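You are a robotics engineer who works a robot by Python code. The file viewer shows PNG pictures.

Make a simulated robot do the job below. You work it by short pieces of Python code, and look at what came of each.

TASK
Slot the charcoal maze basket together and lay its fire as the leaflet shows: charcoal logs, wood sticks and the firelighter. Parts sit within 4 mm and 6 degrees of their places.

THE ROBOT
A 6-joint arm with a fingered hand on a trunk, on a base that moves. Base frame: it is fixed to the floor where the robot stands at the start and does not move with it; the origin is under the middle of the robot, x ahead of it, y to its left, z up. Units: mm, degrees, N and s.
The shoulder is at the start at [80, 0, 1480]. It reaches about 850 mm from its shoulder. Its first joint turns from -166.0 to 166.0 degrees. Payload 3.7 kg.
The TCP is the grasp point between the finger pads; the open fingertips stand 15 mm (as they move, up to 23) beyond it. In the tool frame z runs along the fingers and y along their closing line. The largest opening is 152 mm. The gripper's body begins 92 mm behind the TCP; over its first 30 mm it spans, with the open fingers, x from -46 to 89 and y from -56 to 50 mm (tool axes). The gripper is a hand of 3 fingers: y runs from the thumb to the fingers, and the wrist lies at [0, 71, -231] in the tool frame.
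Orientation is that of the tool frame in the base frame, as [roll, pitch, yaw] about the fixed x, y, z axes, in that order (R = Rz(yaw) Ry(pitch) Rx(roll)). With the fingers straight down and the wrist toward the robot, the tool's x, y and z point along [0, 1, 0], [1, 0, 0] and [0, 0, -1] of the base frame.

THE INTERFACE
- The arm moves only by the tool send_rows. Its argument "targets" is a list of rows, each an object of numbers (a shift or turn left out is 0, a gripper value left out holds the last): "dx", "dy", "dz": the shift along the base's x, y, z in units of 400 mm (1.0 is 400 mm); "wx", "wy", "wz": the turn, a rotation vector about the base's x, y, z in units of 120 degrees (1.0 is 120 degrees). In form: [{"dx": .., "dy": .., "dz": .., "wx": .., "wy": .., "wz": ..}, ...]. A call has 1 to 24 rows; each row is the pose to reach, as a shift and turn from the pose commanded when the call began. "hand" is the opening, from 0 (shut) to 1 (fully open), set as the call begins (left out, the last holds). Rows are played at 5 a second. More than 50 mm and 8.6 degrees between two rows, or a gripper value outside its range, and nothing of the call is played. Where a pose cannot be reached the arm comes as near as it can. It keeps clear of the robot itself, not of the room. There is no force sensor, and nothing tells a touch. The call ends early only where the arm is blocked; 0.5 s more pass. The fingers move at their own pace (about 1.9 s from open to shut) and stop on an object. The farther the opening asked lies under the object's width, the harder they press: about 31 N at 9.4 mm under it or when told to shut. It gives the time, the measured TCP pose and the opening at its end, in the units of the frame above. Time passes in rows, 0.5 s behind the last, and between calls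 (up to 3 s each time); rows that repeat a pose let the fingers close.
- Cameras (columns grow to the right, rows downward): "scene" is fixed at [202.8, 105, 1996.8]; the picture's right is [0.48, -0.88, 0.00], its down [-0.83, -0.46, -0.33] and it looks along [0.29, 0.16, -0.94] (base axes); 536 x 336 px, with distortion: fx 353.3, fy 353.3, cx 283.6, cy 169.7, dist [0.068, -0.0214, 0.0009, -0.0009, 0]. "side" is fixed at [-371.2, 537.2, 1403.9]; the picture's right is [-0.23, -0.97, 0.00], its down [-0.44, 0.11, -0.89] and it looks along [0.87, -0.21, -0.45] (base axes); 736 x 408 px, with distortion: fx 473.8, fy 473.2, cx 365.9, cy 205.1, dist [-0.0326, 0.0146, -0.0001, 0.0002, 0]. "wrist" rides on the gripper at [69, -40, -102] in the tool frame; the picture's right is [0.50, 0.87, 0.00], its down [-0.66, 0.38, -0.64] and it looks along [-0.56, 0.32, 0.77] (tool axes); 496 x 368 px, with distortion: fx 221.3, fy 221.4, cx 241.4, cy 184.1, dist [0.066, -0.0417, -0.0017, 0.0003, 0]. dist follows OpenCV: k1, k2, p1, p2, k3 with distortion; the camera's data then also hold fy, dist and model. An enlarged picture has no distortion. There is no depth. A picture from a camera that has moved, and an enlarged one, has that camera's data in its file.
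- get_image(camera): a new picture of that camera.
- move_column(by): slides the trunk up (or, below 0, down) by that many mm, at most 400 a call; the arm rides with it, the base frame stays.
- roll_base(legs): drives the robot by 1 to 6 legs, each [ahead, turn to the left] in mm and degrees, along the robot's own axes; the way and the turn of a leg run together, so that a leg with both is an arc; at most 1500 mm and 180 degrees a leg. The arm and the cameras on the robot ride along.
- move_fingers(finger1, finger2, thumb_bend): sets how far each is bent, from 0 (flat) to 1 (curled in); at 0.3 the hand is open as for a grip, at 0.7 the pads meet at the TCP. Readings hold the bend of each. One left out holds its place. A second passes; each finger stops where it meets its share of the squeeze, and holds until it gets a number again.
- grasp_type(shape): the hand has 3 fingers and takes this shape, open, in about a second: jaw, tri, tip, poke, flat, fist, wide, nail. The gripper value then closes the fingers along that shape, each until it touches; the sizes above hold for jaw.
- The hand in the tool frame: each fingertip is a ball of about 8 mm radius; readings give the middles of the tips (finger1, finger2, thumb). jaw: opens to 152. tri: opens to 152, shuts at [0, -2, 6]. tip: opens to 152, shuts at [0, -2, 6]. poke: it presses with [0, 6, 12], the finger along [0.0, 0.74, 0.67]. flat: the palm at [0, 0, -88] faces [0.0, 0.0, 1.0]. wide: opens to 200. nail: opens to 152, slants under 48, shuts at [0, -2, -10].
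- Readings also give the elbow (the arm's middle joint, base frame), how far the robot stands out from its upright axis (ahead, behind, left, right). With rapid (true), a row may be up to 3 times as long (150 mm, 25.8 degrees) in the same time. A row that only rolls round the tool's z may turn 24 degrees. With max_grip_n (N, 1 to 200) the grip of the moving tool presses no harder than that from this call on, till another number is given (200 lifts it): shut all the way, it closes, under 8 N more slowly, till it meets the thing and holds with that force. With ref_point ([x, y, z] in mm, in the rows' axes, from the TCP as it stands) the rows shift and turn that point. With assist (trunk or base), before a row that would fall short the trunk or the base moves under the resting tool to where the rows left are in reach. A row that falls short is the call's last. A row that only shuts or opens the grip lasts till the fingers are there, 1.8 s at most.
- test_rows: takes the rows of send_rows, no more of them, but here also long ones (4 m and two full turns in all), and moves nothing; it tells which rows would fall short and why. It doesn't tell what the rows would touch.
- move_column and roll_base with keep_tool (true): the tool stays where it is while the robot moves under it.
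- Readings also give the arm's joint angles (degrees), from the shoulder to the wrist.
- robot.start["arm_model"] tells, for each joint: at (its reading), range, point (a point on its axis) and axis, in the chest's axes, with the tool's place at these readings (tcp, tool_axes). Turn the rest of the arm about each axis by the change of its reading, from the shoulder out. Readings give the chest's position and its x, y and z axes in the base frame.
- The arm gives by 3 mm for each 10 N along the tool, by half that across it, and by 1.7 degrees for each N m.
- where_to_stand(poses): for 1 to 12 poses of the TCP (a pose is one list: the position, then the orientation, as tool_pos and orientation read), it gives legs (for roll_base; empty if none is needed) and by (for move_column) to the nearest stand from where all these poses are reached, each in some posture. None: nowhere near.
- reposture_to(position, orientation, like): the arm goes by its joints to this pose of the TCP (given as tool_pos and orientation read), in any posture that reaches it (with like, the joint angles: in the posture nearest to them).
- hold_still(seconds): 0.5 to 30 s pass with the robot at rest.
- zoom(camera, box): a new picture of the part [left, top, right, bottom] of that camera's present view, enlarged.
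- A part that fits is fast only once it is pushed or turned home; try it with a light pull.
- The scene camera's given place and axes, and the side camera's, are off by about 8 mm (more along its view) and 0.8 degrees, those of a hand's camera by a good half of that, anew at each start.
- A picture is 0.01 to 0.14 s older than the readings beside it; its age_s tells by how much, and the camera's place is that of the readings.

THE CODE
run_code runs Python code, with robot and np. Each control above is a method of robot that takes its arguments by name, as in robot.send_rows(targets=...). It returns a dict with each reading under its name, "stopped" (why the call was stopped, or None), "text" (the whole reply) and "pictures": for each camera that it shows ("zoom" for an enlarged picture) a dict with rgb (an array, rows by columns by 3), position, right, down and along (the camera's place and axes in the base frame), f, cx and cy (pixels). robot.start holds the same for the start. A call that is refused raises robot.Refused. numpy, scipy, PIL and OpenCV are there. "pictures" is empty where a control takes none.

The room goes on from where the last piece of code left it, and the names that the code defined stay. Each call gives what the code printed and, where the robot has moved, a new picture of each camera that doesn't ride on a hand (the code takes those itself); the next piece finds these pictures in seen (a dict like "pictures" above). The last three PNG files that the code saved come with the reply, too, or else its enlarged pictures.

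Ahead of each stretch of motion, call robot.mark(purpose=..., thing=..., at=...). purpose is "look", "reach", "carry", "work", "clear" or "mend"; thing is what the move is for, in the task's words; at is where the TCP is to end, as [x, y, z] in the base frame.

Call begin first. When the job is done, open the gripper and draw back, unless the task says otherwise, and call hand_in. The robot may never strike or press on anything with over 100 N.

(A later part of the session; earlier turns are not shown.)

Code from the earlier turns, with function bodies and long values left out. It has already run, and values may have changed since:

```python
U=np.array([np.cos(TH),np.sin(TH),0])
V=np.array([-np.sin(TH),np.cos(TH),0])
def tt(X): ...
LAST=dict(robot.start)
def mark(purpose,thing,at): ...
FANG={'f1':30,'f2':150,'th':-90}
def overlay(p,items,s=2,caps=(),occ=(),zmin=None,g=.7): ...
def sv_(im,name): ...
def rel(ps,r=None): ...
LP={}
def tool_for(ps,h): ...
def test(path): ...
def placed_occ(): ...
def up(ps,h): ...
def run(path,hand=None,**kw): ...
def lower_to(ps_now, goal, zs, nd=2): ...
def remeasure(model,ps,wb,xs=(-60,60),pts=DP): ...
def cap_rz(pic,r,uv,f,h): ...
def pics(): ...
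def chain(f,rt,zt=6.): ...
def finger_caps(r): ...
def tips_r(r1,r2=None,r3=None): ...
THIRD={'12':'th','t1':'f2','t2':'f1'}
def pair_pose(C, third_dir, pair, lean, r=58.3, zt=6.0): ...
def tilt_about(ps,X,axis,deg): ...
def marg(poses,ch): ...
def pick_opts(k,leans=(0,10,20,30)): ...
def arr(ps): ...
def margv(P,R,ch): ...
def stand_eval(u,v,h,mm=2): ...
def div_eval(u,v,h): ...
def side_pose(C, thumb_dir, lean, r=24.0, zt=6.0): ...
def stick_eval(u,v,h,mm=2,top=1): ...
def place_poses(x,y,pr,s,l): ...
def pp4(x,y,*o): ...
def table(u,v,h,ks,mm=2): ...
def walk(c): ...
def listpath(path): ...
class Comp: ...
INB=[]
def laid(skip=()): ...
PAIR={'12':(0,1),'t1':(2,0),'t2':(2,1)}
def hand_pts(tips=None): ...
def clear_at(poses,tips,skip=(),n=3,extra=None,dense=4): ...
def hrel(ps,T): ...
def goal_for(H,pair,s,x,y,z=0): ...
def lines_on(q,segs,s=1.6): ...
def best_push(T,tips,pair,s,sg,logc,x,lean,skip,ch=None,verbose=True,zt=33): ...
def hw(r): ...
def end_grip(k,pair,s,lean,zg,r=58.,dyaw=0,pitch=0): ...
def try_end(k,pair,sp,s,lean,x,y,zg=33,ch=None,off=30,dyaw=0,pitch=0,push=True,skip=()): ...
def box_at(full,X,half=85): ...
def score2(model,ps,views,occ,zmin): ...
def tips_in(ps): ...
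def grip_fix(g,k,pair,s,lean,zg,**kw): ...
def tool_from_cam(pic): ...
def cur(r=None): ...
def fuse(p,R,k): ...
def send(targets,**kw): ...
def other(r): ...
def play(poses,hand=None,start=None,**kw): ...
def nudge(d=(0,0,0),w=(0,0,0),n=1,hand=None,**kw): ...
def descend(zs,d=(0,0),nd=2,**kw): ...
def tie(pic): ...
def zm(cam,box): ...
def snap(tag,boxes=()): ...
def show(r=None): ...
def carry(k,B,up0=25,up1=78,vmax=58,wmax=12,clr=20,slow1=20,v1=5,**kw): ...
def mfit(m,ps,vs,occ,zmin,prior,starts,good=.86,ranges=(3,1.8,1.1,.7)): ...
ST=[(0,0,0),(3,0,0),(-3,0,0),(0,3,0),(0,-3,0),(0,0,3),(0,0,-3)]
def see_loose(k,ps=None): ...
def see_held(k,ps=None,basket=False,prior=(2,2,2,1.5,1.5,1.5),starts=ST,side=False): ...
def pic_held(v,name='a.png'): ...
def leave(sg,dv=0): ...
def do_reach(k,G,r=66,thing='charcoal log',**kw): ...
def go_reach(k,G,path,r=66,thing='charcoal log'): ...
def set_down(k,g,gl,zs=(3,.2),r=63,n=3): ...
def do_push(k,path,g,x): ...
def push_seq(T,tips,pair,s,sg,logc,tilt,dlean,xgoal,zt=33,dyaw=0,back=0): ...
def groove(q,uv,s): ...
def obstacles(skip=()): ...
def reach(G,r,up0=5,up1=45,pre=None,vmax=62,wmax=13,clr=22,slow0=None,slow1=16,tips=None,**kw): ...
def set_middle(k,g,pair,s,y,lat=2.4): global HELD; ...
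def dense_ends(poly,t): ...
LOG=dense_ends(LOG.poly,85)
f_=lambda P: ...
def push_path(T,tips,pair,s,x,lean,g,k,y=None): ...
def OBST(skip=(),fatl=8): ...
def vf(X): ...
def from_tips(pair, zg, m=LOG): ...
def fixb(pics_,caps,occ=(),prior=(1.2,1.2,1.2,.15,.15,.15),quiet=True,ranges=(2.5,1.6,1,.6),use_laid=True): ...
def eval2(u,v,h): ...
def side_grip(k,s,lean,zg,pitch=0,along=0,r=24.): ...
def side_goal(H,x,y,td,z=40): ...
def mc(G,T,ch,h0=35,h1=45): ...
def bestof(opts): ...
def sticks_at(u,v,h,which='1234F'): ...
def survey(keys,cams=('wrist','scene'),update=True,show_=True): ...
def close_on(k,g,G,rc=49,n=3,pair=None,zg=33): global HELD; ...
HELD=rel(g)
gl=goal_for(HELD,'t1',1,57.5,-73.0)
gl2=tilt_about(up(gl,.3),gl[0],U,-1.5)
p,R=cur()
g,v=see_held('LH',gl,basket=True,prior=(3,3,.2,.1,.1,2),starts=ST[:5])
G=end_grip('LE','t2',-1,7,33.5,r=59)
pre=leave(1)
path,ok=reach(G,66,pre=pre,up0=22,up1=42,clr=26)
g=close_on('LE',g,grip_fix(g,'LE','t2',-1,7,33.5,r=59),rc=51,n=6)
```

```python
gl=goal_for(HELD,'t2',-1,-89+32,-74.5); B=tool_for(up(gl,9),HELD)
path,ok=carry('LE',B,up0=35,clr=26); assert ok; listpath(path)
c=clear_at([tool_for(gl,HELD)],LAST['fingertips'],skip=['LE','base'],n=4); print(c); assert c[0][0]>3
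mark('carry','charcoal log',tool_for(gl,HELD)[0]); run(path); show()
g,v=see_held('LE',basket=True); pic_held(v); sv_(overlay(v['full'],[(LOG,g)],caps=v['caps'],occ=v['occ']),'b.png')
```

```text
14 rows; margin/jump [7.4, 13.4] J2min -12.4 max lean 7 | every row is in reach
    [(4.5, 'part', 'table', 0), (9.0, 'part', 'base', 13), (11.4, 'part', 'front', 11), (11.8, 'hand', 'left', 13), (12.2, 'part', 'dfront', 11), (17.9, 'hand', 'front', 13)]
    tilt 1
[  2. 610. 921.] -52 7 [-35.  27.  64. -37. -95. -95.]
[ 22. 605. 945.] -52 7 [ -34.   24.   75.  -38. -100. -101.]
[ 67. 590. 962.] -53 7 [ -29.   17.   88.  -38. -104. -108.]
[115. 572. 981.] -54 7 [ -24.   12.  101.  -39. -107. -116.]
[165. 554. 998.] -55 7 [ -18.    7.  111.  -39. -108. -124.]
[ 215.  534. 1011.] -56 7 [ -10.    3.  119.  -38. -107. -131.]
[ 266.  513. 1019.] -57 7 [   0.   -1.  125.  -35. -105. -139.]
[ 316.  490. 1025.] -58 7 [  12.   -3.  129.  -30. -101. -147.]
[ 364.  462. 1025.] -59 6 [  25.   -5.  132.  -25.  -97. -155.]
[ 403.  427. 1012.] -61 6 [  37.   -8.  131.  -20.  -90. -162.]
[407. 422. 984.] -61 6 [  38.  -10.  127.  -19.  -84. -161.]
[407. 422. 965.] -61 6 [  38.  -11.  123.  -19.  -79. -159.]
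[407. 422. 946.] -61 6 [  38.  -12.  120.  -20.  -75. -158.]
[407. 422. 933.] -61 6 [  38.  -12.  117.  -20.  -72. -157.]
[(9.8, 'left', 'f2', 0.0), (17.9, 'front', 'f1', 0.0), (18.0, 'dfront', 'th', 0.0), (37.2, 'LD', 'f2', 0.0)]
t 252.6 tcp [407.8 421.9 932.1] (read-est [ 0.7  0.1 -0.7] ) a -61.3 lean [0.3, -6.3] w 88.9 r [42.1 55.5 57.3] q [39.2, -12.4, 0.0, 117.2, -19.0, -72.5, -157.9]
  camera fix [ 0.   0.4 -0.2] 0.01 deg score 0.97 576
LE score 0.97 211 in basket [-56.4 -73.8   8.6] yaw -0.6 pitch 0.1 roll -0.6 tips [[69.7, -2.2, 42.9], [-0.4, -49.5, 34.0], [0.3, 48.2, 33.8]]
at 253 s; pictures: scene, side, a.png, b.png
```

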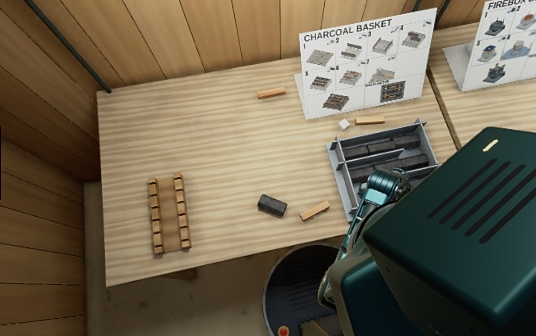

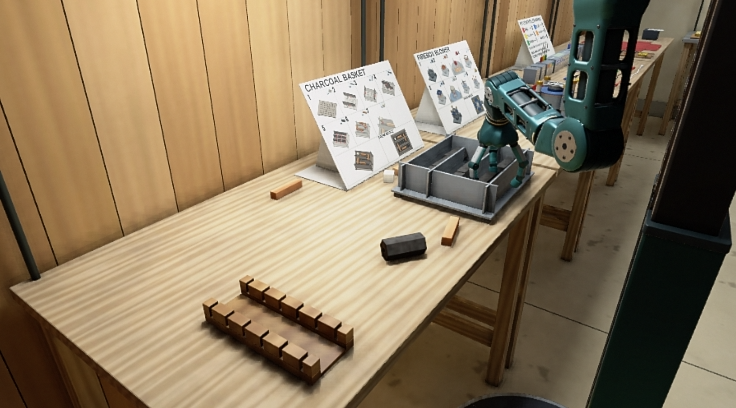

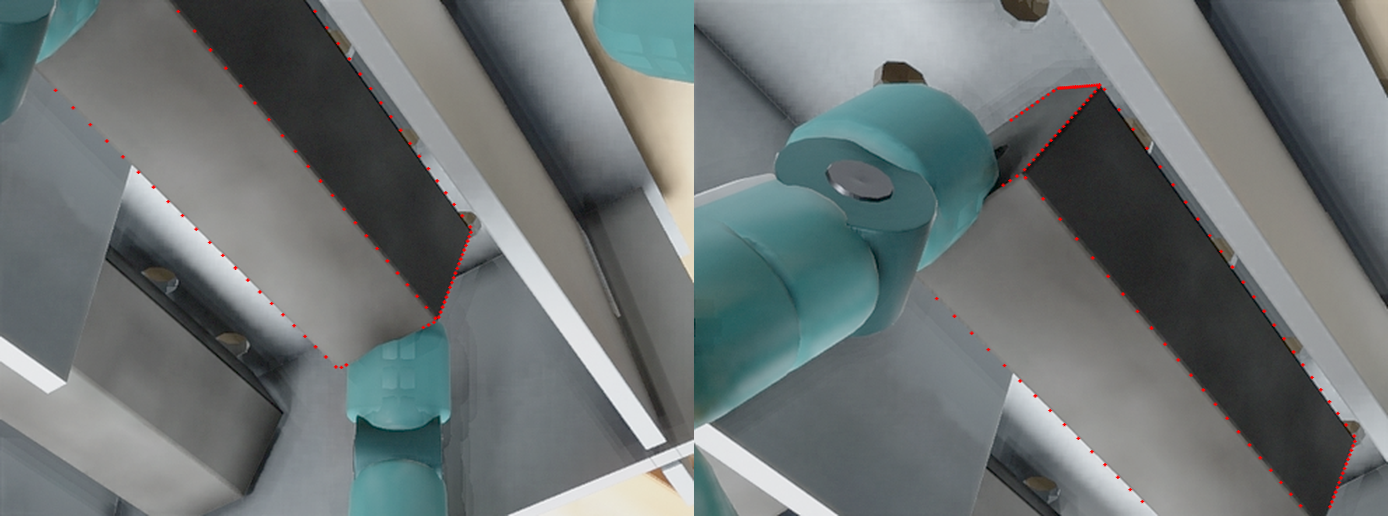

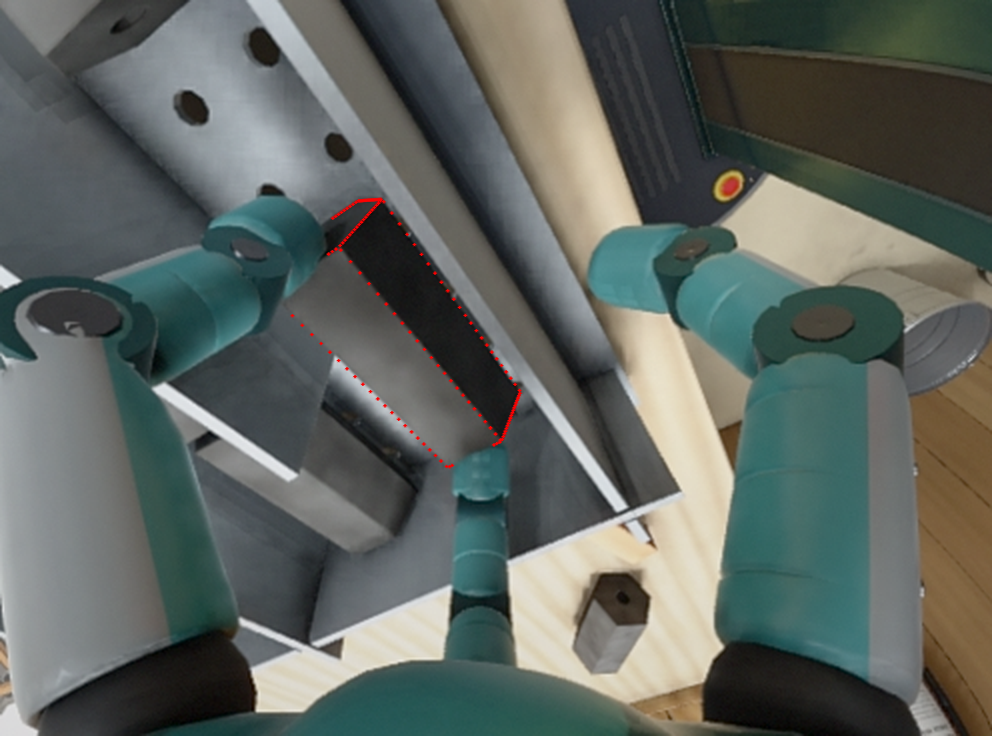

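```python
HELD=rel(g); g=set_down('LE',g,goal_for(HELD,'t2',-1,-57,-74.7),zs=(4,.2),r=63,n=4)
path=push_path(cur(),LAST['fingertips'],'t2',-1,-89,6.5,g,'LE',-74); listpath(path)
```

```text
t 255.4 tcp [407.5 421.5 923. ] (read-est [-0.1 -0.8 -0.9] ) a -60.6 lean [0.3, -6.9] w 108.6 r [62.5 63.4 63. ] q [38.5, -12.4, 0.0, 115.3, -19.9, -70.8, -157.2]
  camera fix [-0.1  1.2 -0. ] 0.37 deg score 0.93 519
LE score 0.99 224 in basket [-56.7 -74.3   0.5] yaw 0.1 pitch -0.1 roll 0.0 tips [[89.5, -3.5, 44.1], [-5.0, -56.4, 32.4], [-3.0, 52.9, 33.4]]
    push (28, 5, -16, np.float64(8.9), [(6.2, 'left', 'f2', 3.0), (19.1, 'dfront', 'th', 0.0), (24.5, 'front', 'th', 3.0)])
    [(-16.6, 'LE', 'th', 7.2), (5.8, 'left', 'f2', 0.0), (15.1, 'dfront', 'th', 0.0)] every row is in reach
[407. 424. 927.] -63 7 [  42.  -10.  115.  -15.  -75. -158.]
[407. 427. 934.] -67 13 [  47.   -6.  114.   -8.  -81. -159.]
[409. 429. 940.] -72 21 [  53.   -2.  111.   -2.  -88. -159.]
[412. 431. 946.] -77 28 [  58.    1.  107.    4.  -92. -158.]
[405. 431. 946.] -77 28 [  57.    0.  108.    4.  -92. -157.]
[396. 431. 946.] -77 28 [  56.   -1.  109.    3.  -93. -156.]
[386. 431. 946.] -77 28 [  55.   -2.  111.    3.  -93. -155.]
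[379. 432. 946.] -77 28 [  54.   -3.  112.    3.  -93. -154.]
[376. 432. 946.] -77 28 [  53.   -4.  112.    3.  -93. -154.]
at 255 s; pictures: scene, side, a.png
```

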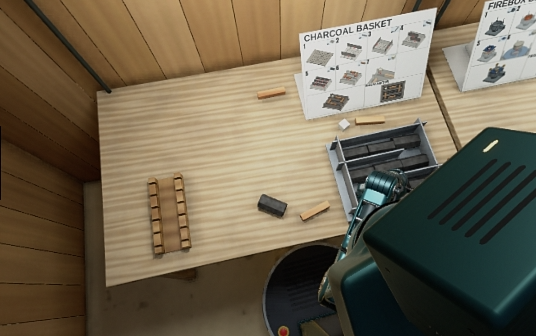

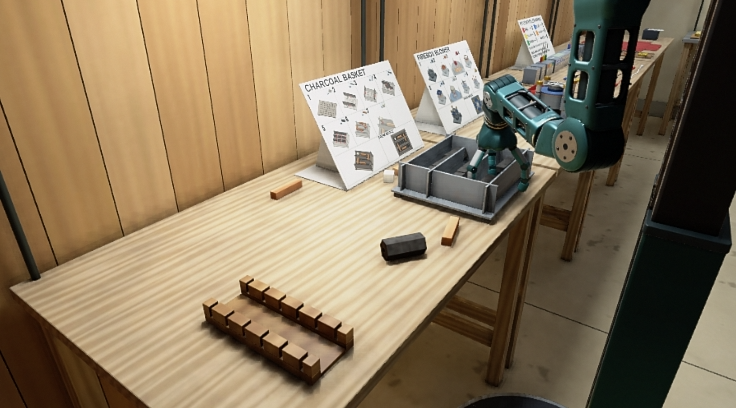

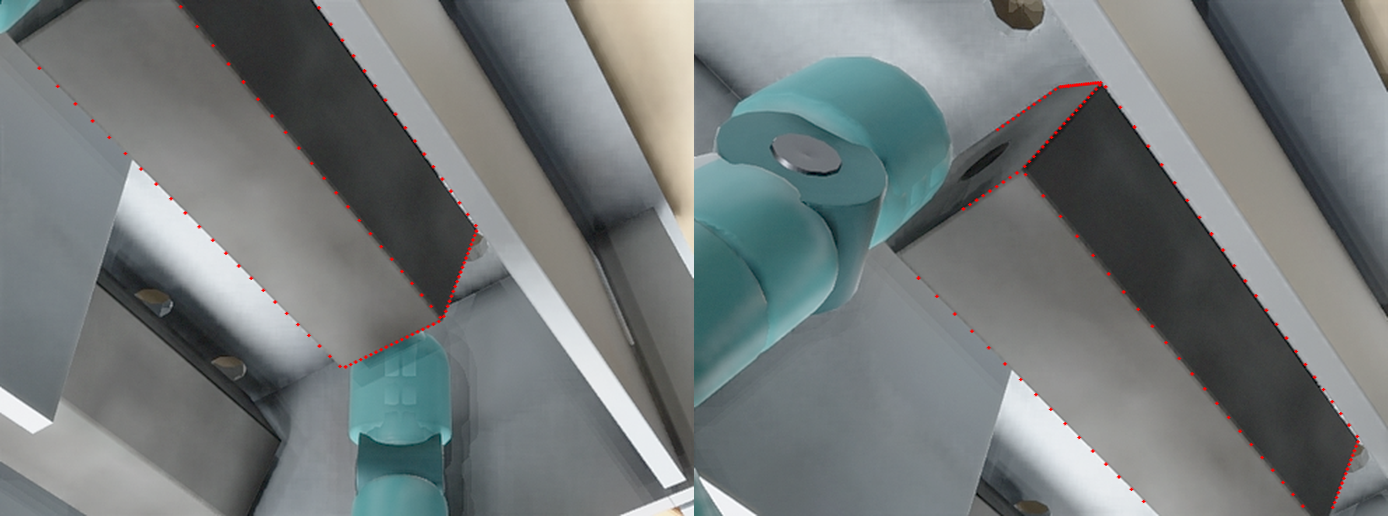

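```python
g=do_push('LE',path,g,-89)
GG=dict(zg=35,dyaw=-5,r=59)
G=end_grip('LG','t1',-1,5,**GG); pre=leave(-1)
path,ok=reach(G,66,pre=pre,up0=22,up1=40,clr=26,jm=4.5); listpath(path)
print([clear_at([x],tips_r(66),skip=['table'],n=1)[0][:3] for x in path])
```

```text
t 257.7 tcp [376.5 431.6 946.4] (read-est [-0.1 -0.1  0.4] ) a -76.7 lean [-27.0, 2.1] w 109.5 r [62.5 63.4 63. ] q [53.9, -3.8, 0.0, 112.8, 3.0, -92.8, -154.2]
  camera fix [-0.4  0.5  0.2] 0.33 deg score 0.98 743
LE score 0.83 150 in basket [-89.  -73.9   0.5] yaw 0.7 pitch -0.2 roll 0.0 tips [[77.8, -19.7, 65.9], [-26.9, -43.6, 84.2], [0.2, 49.3, 33.2]]
13 rows; margin/jump [4.5, 12.5] J2min -16.5 max lean 28 | every row is in reach
    [(3.1, 'hand', 'LE', 0), (6.2, 'hand', 'LG', 12), (12.6, 'hand', 'left', 0), (24.3, 'hand', 'dfront', 0), (25.7, 'hand', 'table', 12)]
[380. 432. 964.] -77 28 [  54.   -3.  115.    3.  -96. -154.]
[381. 432. 997.] -76 28 [  54.   -1.  120.    3. -103. -154.]
[ 353.  429. 1012.] -66 25 [  49.   -3.  128.    3. -106. -158.]
[ 320.  430. 1016.] -54 23 [  41.   -7.  132.    3. -105. -163.]
[ 288.  436. 1012.] -42 20 [  32.  -10.  135.    3. -102. -166.]
[ 252.  444. 1003.] -30 17 [  21.  -13.  135.    2.  -97. -167.]
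[212. 451. 991.] -17 14 [   8.  -15.  134.    1.  -90. -167.]
[169. 458. 977.] -5 11 [  -4.  -16.  131.   -0.  -84. -167.]
[122. 465. 961.] 7 8 [ -16.  -16.  127.   -2.  -77. -167.]
[ 77. 470. 948.] 16 6 [ -27.  -14.  122.   -4.  -71. -166.]
[ 63. 470. 931.] 19 5 [ -30.  -14.  118.   -4.  -67. -166.]
[ 63. 470. 916.] 19 5 [ -30.  -14.  115.   -5.  -63. -166.]
[ 63. 470. 904.] 19 5 [ -30.  -14.  112.   -5.  -61. -165.]
[(8.3, 'LE', 'th'), (26.5, 'dfront', 'th'), (32.0, 'dfront', 'th'), (42.2, 'left', 'th'), (27.3, 'left', 'th'), (47.3, 'left', 'th'), (55.8, 'front', 'f1'), (74.1, 'LG', 'th'), (45.7, 'LG', 'th'), (28.8, 'LG', 'th'), (17.6, 'LG', 'th'), (7.7, 'LG', 'th'), (6.2, 'LG', 'th')]
at 258 s; pictures: scene, side, a.png
```

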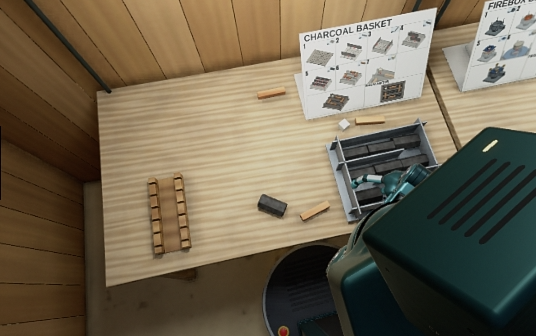

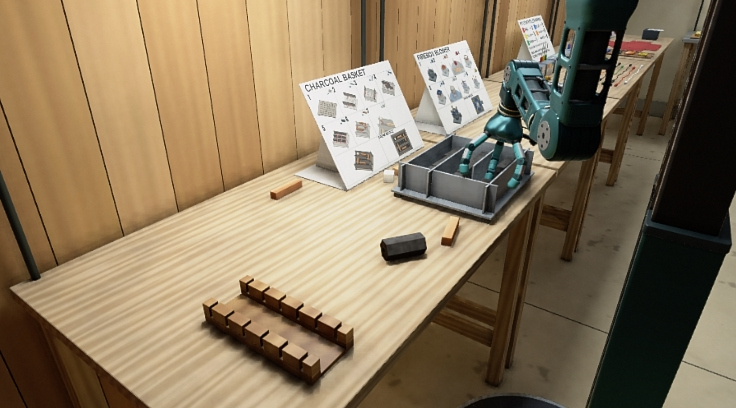

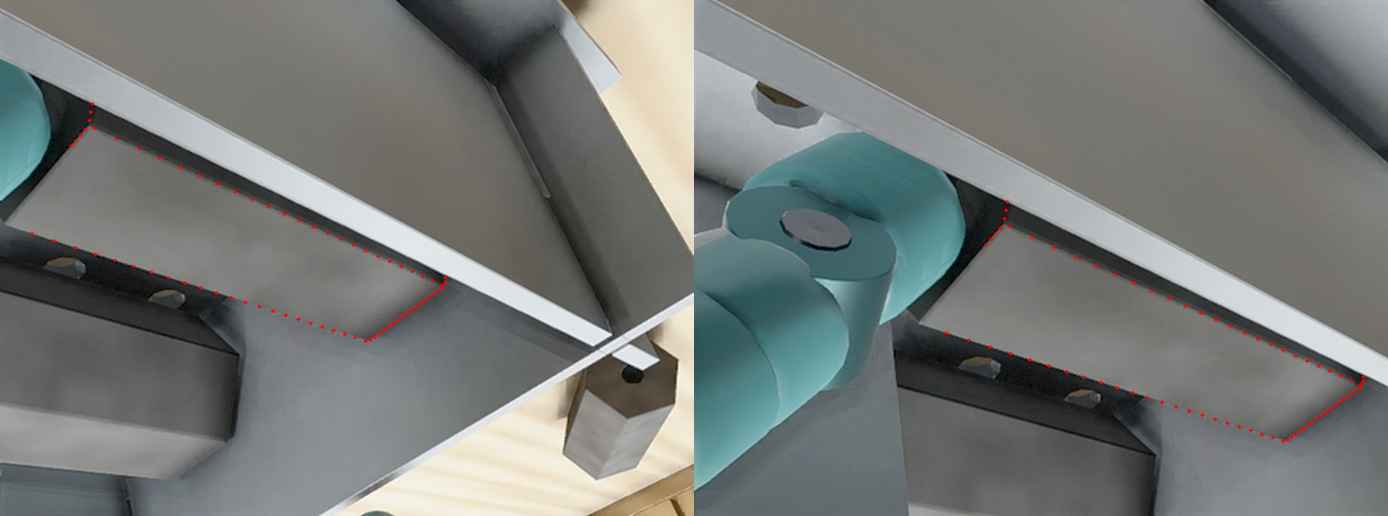

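```python
import inspect, time
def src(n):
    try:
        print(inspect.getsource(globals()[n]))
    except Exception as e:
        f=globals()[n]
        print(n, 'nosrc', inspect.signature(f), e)
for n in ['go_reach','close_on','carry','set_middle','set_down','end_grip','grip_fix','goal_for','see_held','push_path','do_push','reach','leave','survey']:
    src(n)
```

```text
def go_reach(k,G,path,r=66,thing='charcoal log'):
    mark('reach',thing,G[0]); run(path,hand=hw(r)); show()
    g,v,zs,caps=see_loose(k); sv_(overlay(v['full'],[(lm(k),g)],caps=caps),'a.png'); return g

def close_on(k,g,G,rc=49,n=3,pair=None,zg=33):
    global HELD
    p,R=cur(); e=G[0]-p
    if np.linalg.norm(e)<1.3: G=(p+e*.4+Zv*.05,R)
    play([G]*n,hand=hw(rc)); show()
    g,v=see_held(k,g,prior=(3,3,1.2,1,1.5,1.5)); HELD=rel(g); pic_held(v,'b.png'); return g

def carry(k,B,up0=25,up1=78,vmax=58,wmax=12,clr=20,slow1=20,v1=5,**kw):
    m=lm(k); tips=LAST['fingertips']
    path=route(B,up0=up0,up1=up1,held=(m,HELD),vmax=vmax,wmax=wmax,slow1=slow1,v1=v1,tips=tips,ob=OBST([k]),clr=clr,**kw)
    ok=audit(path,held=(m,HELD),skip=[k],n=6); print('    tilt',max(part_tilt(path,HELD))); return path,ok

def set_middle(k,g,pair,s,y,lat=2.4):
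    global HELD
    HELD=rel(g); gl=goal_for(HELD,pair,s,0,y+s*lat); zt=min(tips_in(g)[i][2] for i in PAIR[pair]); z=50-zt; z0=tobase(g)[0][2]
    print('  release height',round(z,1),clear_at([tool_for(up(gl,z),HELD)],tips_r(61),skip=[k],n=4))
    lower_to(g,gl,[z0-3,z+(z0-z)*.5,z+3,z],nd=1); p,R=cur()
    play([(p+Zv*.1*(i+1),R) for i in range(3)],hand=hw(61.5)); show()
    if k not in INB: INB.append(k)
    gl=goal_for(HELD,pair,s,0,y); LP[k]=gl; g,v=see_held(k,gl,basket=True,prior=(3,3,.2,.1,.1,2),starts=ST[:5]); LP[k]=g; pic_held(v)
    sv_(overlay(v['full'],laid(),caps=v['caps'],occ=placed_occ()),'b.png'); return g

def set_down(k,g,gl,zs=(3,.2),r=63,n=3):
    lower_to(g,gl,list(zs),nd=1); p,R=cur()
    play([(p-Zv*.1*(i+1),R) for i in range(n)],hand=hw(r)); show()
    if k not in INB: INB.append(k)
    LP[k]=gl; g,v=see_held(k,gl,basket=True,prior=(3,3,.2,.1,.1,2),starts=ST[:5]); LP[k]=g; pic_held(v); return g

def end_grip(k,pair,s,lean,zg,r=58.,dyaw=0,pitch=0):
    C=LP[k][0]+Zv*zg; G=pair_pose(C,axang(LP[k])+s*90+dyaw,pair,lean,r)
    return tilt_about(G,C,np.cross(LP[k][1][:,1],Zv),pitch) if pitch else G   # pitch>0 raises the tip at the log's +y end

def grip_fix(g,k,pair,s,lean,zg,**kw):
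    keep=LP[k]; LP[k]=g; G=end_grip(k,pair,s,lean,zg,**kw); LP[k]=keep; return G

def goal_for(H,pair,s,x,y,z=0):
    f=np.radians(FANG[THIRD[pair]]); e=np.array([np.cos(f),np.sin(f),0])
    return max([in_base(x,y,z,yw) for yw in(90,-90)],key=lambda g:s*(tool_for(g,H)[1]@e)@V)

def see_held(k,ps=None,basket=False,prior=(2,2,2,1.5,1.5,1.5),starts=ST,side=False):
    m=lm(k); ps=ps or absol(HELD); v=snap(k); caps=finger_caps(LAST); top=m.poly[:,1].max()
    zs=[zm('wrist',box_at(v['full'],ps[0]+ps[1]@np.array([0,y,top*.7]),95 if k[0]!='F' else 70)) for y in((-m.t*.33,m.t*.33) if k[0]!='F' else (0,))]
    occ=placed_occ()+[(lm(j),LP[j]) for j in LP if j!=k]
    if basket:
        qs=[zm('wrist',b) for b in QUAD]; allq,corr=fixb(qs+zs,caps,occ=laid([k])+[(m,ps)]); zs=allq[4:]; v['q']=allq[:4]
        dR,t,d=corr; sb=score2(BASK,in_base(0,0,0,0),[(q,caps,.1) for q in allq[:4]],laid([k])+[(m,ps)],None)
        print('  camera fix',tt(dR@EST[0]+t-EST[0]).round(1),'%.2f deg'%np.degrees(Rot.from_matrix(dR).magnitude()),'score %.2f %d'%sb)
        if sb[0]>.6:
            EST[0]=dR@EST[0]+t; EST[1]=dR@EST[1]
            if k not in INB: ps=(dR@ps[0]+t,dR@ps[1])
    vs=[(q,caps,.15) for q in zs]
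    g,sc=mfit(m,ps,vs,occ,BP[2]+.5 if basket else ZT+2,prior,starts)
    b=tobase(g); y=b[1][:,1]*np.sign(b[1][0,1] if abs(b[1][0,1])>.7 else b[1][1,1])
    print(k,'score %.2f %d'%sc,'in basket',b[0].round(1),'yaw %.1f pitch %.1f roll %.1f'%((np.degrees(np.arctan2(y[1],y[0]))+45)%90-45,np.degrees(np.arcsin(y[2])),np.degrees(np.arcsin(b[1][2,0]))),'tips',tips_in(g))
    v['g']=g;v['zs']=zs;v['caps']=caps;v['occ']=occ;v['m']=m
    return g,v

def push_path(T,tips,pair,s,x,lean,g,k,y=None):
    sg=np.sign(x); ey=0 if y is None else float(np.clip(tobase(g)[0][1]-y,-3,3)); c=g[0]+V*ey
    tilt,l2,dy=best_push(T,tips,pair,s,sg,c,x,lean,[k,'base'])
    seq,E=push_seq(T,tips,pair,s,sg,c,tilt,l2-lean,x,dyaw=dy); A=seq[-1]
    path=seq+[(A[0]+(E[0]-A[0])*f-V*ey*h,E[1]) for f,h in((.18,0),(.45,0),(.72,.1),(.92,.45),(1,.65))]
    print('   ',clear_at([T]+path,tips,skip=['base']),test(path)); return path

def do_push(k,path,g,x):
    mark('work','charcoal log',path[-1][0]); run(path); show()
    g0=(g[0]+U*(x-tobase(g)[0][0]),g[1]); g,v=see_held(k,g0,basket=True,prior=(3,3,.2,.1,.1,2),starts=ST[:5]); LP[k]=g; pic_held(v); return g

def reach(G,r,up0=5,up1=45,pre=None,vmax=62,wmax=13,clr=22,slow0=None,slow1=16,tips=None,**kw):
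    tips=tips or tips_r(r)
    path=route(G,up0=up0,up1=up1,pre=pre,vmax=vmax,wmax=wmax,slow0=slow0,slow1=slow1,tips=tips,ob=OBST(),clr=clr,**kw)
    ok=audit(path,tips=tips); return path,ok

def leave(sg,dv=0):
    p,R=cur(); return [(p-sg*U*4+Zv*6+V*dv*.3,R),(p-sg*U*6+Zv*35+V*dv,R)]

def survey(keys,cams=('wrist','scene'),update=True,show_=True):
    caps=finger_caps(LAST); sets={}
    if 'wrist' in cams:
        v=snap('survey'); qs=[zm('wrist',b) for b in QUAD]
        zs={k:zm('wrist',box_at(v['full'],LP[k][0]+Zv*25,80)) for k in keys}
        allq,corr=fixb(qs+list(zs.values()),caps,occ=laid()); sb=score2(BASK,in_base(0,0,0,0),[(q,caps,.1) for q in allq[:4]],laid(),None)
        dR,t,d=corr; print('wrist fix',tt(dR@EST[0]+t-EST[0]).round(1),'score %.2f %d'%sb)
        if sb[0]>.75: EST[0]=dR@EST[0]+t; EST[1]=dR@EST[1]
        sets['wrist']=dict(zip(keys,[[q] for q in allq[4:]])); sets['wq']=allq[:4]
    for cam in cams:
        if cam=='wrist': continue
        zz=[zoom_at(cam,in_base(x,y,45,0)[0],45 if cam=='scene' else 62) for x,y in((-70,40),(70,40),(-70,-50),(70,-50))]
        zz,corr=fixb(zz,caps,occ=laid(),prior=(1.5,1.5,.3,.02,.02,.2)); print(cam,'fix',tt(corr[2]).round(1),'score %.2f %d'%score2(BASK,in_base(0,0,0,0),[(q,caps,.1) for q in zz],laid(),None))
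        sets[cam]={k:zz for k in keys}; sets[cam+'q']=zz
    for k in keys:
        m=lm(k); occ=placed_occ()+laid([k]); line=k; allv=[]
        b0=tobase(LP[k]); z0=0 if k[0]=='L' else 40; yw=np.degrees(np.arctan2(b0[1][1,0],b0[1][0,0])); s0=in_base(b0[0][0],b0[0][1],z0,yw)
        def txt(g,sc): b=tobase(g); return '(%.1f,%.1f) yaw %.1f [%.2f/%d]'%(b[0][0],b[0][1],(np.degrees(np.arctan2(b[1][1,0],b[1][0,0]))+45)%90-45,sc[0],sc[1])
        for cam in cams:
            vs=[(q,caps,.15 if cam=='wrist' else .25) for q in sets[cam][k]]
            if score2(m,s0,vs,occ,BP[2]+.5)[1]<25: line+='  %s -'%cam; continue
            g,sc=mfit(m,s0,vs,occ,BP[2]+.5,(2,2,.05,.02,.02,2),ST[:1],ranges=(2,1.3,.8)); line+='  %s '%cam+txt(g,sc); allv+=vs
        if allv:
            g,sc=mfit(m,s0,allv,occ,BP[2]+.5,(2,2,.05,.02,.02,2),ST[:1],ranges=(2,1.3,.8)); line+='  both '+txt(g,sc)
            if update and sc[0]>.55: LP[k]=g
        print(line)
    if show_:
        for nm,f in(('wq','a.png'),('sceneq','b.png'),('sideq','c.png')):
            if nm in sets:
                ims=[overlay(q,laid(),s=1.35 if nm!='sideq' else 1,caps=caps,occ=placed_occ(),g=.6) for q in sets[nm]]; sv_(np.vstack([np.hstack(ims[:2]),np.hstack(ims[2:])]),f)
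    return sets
at 258 s; pictures: none, as the robot has not moved
```

```python
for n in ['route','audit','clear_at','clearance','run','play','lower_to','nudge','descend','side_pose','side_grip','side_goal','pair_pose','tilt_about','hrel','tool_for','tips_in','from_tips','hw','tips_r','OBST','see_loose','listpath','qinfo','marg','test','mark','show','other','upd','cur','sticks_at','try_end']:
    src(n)
print(PAIR,THIRD,FANG,GG)
print('pre',[tt(p[0]).round(1) for p in pre]); listpath([pre[0]]+path)
```

```text
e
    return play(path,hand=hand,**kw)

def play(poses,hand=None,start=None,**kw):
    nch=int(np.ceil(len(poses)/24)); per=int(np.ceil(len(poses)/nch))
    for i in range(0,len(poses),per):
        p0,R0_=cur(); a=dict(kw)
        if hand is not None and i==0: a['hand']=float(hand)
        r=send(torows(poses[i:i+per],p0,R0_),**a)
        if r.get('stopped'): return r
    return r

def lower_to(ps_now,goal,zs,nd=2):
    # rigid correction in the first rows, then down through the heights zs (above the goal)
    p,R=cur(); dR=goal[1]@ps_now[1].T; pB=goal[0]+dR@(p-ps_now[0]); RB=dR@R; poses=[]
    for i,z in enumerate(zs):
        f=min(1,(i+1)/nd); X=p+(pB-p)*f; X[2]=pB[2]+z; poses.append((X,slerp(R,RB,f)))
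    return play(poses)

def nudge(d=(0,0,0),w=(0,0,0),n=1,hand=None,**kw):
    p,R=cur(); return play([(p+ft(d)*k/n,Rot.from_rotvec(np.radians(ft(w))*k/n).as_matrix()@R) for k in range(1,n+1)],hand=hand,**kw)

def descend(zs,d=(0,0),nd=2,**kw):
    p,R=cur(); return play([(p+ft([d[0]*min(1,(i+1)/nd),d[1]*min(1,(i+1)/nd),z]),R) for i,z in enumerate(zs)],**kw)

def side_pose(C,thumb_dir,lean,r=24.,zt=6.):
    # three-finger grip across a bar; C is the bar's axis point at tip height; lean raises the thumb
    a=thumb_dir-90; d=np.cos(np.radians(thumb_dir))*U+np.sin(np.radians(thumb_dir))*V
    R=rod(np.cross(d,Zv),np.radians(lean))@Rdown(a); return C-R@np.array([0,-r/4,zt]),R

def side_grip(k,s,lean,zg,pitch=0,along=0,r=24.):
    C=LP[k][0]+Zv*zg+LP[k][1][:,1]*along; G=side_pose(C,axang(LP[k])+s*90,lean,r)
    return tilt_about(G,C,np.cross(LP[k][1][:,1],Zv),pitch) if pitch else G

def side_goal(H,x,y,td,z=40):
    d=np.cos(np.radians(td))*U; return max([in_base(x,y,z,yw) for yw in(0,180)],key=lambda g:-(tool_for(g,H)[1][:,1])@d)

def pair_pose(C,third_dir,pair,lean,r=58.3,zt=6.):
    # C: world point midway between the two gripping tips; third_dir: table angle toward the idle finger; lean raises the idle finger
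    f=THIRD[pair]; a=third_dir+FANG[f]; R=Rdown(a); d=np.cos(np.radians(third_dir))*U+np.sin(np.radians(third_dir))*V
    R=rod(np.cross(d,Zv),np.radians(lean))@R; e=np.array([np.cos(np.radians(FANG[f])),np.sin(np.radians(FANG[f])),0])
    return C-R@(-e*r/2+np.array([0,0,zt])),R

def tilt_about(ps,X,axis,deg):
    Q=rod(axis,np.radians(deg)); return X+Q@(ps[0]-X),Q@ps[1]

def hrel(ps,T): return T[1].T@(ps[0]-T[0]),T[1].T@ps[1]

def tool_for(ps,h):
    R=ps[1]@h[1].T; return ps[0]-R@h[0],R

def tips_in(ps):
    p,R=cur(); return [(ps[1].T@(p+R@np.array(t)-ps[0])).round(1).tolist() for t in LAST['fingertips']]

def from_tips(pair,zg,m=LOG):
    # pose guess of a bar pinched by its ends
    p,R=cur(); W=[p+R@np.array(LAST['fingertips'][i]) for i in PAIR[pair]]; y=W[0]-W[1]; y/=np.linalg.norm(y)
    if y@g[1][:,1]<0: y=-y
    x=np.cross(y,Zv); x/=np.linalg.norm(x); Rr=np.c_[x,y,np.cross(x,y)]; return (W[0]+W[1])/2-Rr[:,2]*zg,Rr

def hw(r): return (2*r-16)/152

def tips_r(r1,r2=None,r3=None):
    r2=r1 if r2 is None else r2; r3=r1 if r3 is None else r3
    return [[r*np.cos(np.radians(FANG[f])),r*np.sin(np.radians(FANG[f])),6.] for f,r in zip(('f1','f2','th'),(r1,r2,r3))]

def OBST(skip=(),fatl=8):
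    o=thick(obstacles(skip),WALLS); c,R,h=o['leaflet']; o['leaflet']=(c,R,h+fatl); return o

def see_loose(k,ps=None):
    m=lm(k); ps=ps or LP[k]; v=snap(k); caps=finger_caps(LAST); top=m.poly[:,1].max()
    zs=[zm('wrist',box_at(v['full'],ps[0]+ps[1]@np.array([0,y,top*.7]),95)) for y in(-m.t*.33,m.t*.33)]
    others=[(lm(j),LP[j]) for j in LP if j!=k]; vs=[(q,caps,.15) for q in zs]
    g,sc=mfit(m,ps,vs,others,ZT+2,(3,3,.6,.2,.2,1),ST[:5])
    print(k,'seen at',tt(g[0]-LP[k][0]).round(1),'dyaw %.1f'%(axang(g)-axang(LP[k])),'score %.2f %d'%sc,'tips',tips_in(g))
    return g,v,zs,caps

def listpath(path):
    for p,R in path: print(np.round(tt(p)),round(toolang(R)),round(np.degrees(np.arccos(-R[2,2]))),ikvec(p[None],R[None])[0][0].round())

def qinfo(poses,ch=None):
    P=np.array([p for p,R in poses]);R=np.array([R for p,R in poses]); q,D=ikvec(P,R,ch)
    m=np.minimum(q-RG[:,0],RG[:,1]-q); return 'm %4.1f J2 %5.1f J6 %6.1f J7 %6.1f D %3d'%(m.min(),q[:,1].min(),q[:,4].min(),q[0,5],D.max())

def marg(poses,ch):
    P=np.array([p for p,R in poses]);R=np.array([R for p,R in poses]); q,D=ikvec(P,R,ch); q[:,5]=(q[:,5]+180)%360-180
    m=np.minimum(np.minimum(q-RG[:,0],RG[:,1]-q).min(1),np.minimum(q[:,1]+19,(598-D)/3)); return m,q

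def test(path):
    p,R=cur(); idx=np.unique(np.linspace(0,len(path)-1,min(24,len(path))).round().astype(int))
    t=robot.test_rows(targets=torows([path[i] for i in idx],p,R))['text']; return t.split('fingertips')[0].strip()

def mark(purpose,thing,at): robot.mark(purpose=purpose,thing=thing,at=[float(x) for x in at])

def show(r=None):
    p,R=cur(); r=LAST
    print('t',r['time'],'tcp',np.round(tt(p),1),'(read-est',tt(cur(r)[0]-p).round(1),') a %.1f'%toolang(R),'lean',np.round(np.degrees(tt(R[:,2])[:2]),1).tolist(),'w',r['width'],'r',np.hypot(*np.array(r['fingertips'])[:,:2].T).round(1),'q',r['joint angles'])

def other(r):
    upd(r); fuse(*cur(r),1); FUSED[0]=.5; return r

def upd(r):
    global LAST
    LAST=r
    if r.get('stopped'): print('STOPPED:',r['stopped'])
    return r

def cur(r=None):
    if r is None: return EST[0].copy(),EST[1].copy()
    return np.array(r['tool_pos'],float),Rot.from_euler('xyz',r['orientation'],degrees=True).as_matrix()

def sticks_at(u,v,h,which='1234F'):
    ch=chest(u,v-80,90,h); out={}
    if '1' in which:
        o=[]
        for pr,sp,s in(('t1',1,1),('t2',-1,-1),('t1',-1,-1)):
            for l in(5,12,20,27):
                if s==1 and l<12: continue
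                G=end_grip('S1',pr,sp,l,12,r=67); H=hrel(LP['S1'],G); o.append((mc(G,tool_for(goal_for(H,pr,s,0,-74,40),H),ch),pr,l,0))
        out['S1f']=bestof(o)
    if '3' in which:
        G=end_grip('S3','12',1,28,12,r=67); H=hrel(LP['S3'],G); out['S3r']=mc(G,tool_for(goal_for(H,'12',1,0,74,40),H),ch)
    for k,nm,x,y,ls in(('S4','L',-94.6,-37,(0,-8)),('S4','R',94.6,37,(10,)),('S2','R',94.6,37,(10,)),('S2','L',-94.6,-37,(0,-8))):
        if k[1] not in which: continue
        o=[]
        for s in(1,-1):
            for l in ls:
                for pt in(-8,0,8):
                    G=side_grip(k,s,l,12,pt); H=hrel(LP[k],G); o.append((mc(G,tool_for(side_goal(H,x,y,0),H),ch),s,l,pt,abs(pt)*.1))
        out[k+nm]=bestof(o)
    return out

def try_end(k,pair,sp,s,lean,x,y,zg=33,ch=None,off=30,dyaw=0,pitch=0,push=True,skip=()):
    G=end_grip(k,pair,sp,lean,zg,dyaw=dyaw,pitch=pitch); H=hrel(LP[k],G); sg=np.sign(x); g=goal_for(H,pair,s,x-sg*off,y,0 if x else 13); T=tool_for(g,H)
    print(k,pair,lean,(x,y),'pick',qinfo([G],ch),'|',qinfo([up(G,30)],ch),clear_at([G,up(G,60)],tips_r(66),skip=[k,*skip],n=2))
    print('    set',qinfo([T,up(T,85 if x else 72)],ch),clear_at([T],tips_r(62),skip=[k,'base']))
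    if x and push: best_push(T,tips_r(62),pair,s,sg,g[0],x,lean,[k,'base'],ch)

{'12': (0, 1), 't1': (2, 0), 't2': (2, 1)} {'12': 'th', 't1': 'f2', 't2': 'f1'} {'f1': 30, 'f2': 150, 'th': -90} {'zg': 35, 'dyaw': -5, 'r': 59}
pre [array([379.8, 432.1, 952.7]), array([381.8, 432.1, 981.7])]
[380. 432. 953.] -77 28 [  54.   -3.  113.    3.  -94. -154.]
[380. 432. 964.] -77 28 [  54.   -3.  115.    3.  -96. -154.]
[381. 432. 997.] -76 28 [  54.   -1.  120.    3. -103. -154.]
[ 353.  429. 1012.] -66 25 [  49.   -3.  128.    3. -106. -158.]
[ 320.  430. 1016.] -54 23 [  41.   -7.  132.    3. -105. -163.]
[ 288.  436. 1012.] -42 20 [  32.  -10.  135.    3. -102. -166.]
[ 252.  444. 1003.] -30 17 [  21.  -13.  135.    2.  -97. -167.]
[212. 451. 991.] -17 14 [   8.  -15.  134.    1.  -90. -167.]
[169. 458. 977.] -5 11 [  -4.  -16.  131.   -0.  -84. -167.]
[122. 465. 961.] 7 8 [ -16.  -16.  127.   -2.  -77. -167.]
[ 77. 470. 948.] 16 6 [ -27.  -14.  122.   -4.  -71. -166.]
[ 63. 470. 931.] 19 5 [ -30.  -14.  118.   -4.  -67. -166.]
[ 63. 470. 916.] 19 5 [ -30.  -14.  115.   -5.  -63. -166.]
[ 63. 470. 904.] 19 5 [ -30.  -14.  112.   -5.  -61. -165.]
at 258 s; pictures: none, as the robot has not moved
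```

```python
G=end_grip('LG','t1',-1,5,**GG)
print(test([pre[0]]+path))
g=go_reach('LG',G,[pre[0]]+path)
print(grip_fix(g,'LG','t1',-1,5,**GG)[0]-cur()[0])
```

```text
every row is in reach
t 260.8 tcp [ 63.  470.  903.2] (read-est [ 0.2 -0.6 -0.9] ) a 18.8 lean [-3.2, -4.0] w 112.9 r [65.6 64.8 66. ] q [-29.6, -14.2, 0.0, 112.7, -4.5, -61.7, -165.3]
LG seen at [-0.8  0.8  0.7] dyaw 0.3 score 0.88 182 tips [[2.9, 58.7, 33.7], [94.3, -7.7, 42.1], [-7.9, -54.9, 32.3]]
[0.6  1.6  1.48]
at 261 s; pictures: scene, side, a.png
```

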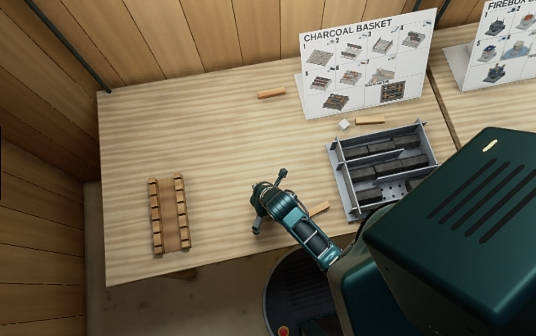

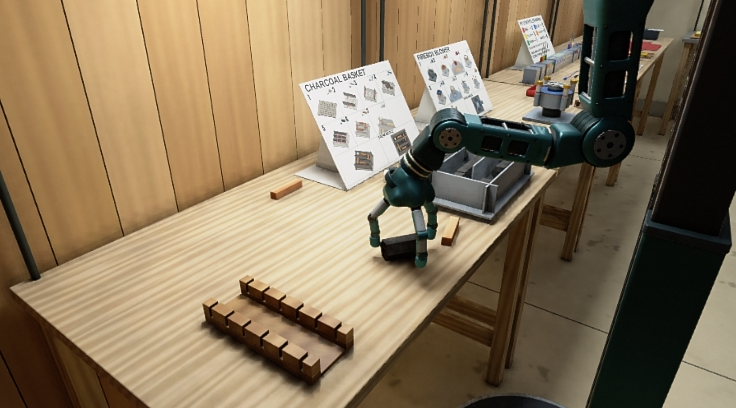

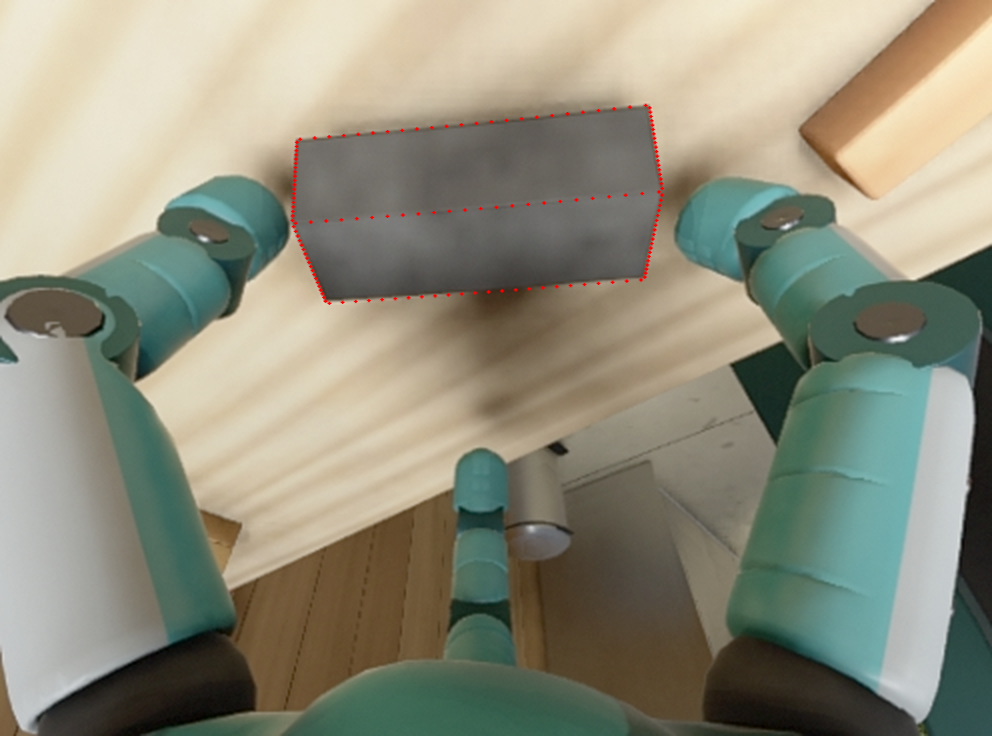

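```python
g=close_on('LG',g,grip_fix(g,'LG','t1',-1,5,**GG),rc=51,n=6)
gl=goal_for(HELD,'t1',1,0,-74+1.3); B=tool_for(up(gl,45),HELD)
path,ok=carry('LG',B,up1=42); print(ok); listpath(path)
```

```text
t 262.5 tcp [ 62.1 471.  904.6] (read-est [-0.5 -0.5  0.4] ) a 19.2 lean [-3.3, -3.8] w 84.6 r [53.9 31.6 57.2] q [-29.4, -14.3, 0.0, 112.9, -4.1, -61.1, -165.9]
LG score 0.93 147 in basket [-388.5  -30.9  -19.1] yaw -37.6 pitch -0.3 roll -0.2 tips [[3.0, 48.9, 35.7], [58.5, -0.1, 43.0], [-3.8, -47.1, 35.2]]
16 rows; margin/jump [6.1, 6.1] J2min -15.2 max lean 5 | every row is in reach
    [(5.9, 'part', 'LE', 15), (5.9, 'part', 'LH', 15), (6.4, 'part', 'table', 0), (10.4, 'part', 'dfront', 15), (13.2, 'part', 'front', 15), (19.7, 'hand', 'dfront', 15)]
    tilt 0
True
[ 63. 471. 923.] 19 5 [ -29.  -14.  116.   -4.  -65. -166.]
[ 82. 476. 940.] 12 5 [ -26.  -15.  120.   -7.  -69. -162.]
[112. 482. 955.] 1 5 [ -21.  -15.  125.  -10.  -73. -157.]
[144. 487. 973.] -11 5 [ -16.  -15.  128.  -14.  -78. -152.]
[176. 492. 990.] -22 5 [ -10.  -14.  131.  -17.  -84. -147.]
[ 207.  496. 1003.] -34 5 [  -5.  -13.  133.  -21.  -88. -143.]
[ 239.  498. 1011.] -46 5 [   1.  -11.  134.  -24.  -92. -139.]
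[ 272.  499. 1015.] -58 5 [   7.   -9.  133.  -26.  -95. -135.]
[ 306.  498. 1017.] -70 5 [  13.   -7.  131.  -29.  -98. -132.]
[ 341.  496. 1018.] -81 5 [  19.   -4.  129.  -32. -101. -128.]
[ 375.  493. 1018.] -93 5 [  25.   -1.  125.  -34. -104. -123.]
[ 410.  489. 1017.] -105 5 [  30.    3.  121.  -37. -106. -118.]
[ 443.  483. 1014.] -116 5 [  35.    6.  116.  -38. -108. -113.]
[ 465.  478. 1003.] -123 5 [  39.    7.  112.  -39. -107. -108.]
[465. 478. 983.] -123 5 [  39.    6.  108.  -38. -104. -105.]
[465. 478. 969.] -123 5 [  39.    6.  106.  -38. -102. -104.]
at 262 s; pictures: scene, side, b.png
```

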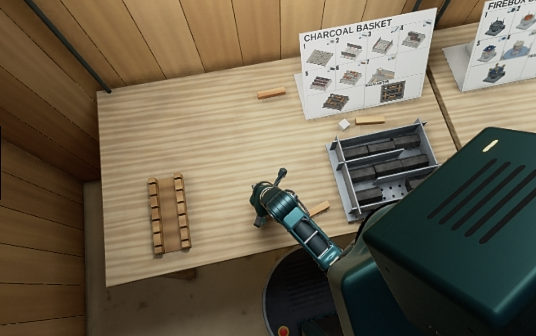

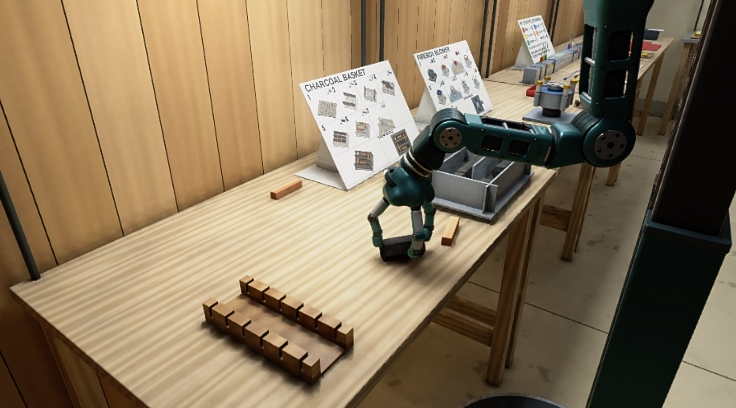

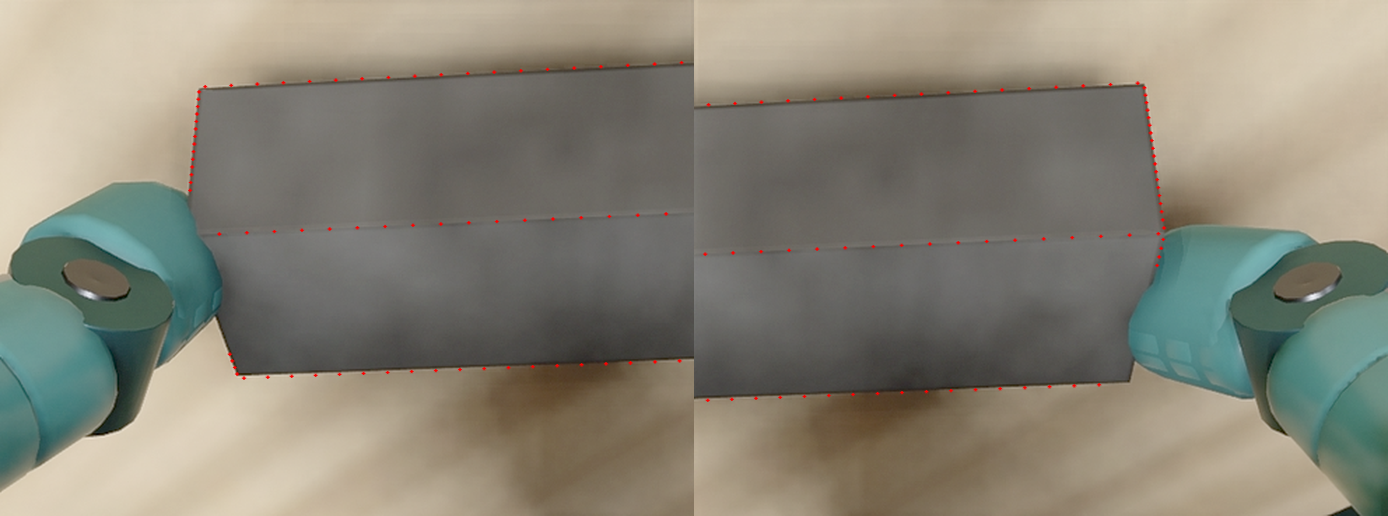

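```python
mark('carry','charcoal log',tool_for(up(gl,15),HELD)[0]); run(path); show()
g,v=see_held('LG',basket=True); pic_held(v,'b.png'); sv_(overlay(v['full'],laid()+[(LOG,g)],caps=v['caps'],occ=placed_occ()),'a.png')
```

```text
t 266.2 tcp [465.7 477.  969. ] (read-est [ 0.3 -1.   0.3] ) a -123.2 lean [-0.0, 5.2] w 85.8 r [53.9 32.6 57.2] q [38.9, 5.7, 0.0, 106.3, -37.6, -101.7, -103.9]
  camera fix [-0.   1.1 -0.1] 0.10 deg score 0.92 1165
LG score 0.93 146 in basket [ -0.9 -70.8  44.5] yaw -0.1 pitch -0.5 roll 1.6 tips [[3.2, 48.5, 35.4], [59.8, -1.0, 41.9], [-3.6, -47.6, 35.8]]
at 266 s; pictures: scene, side, b.png, a.png
```

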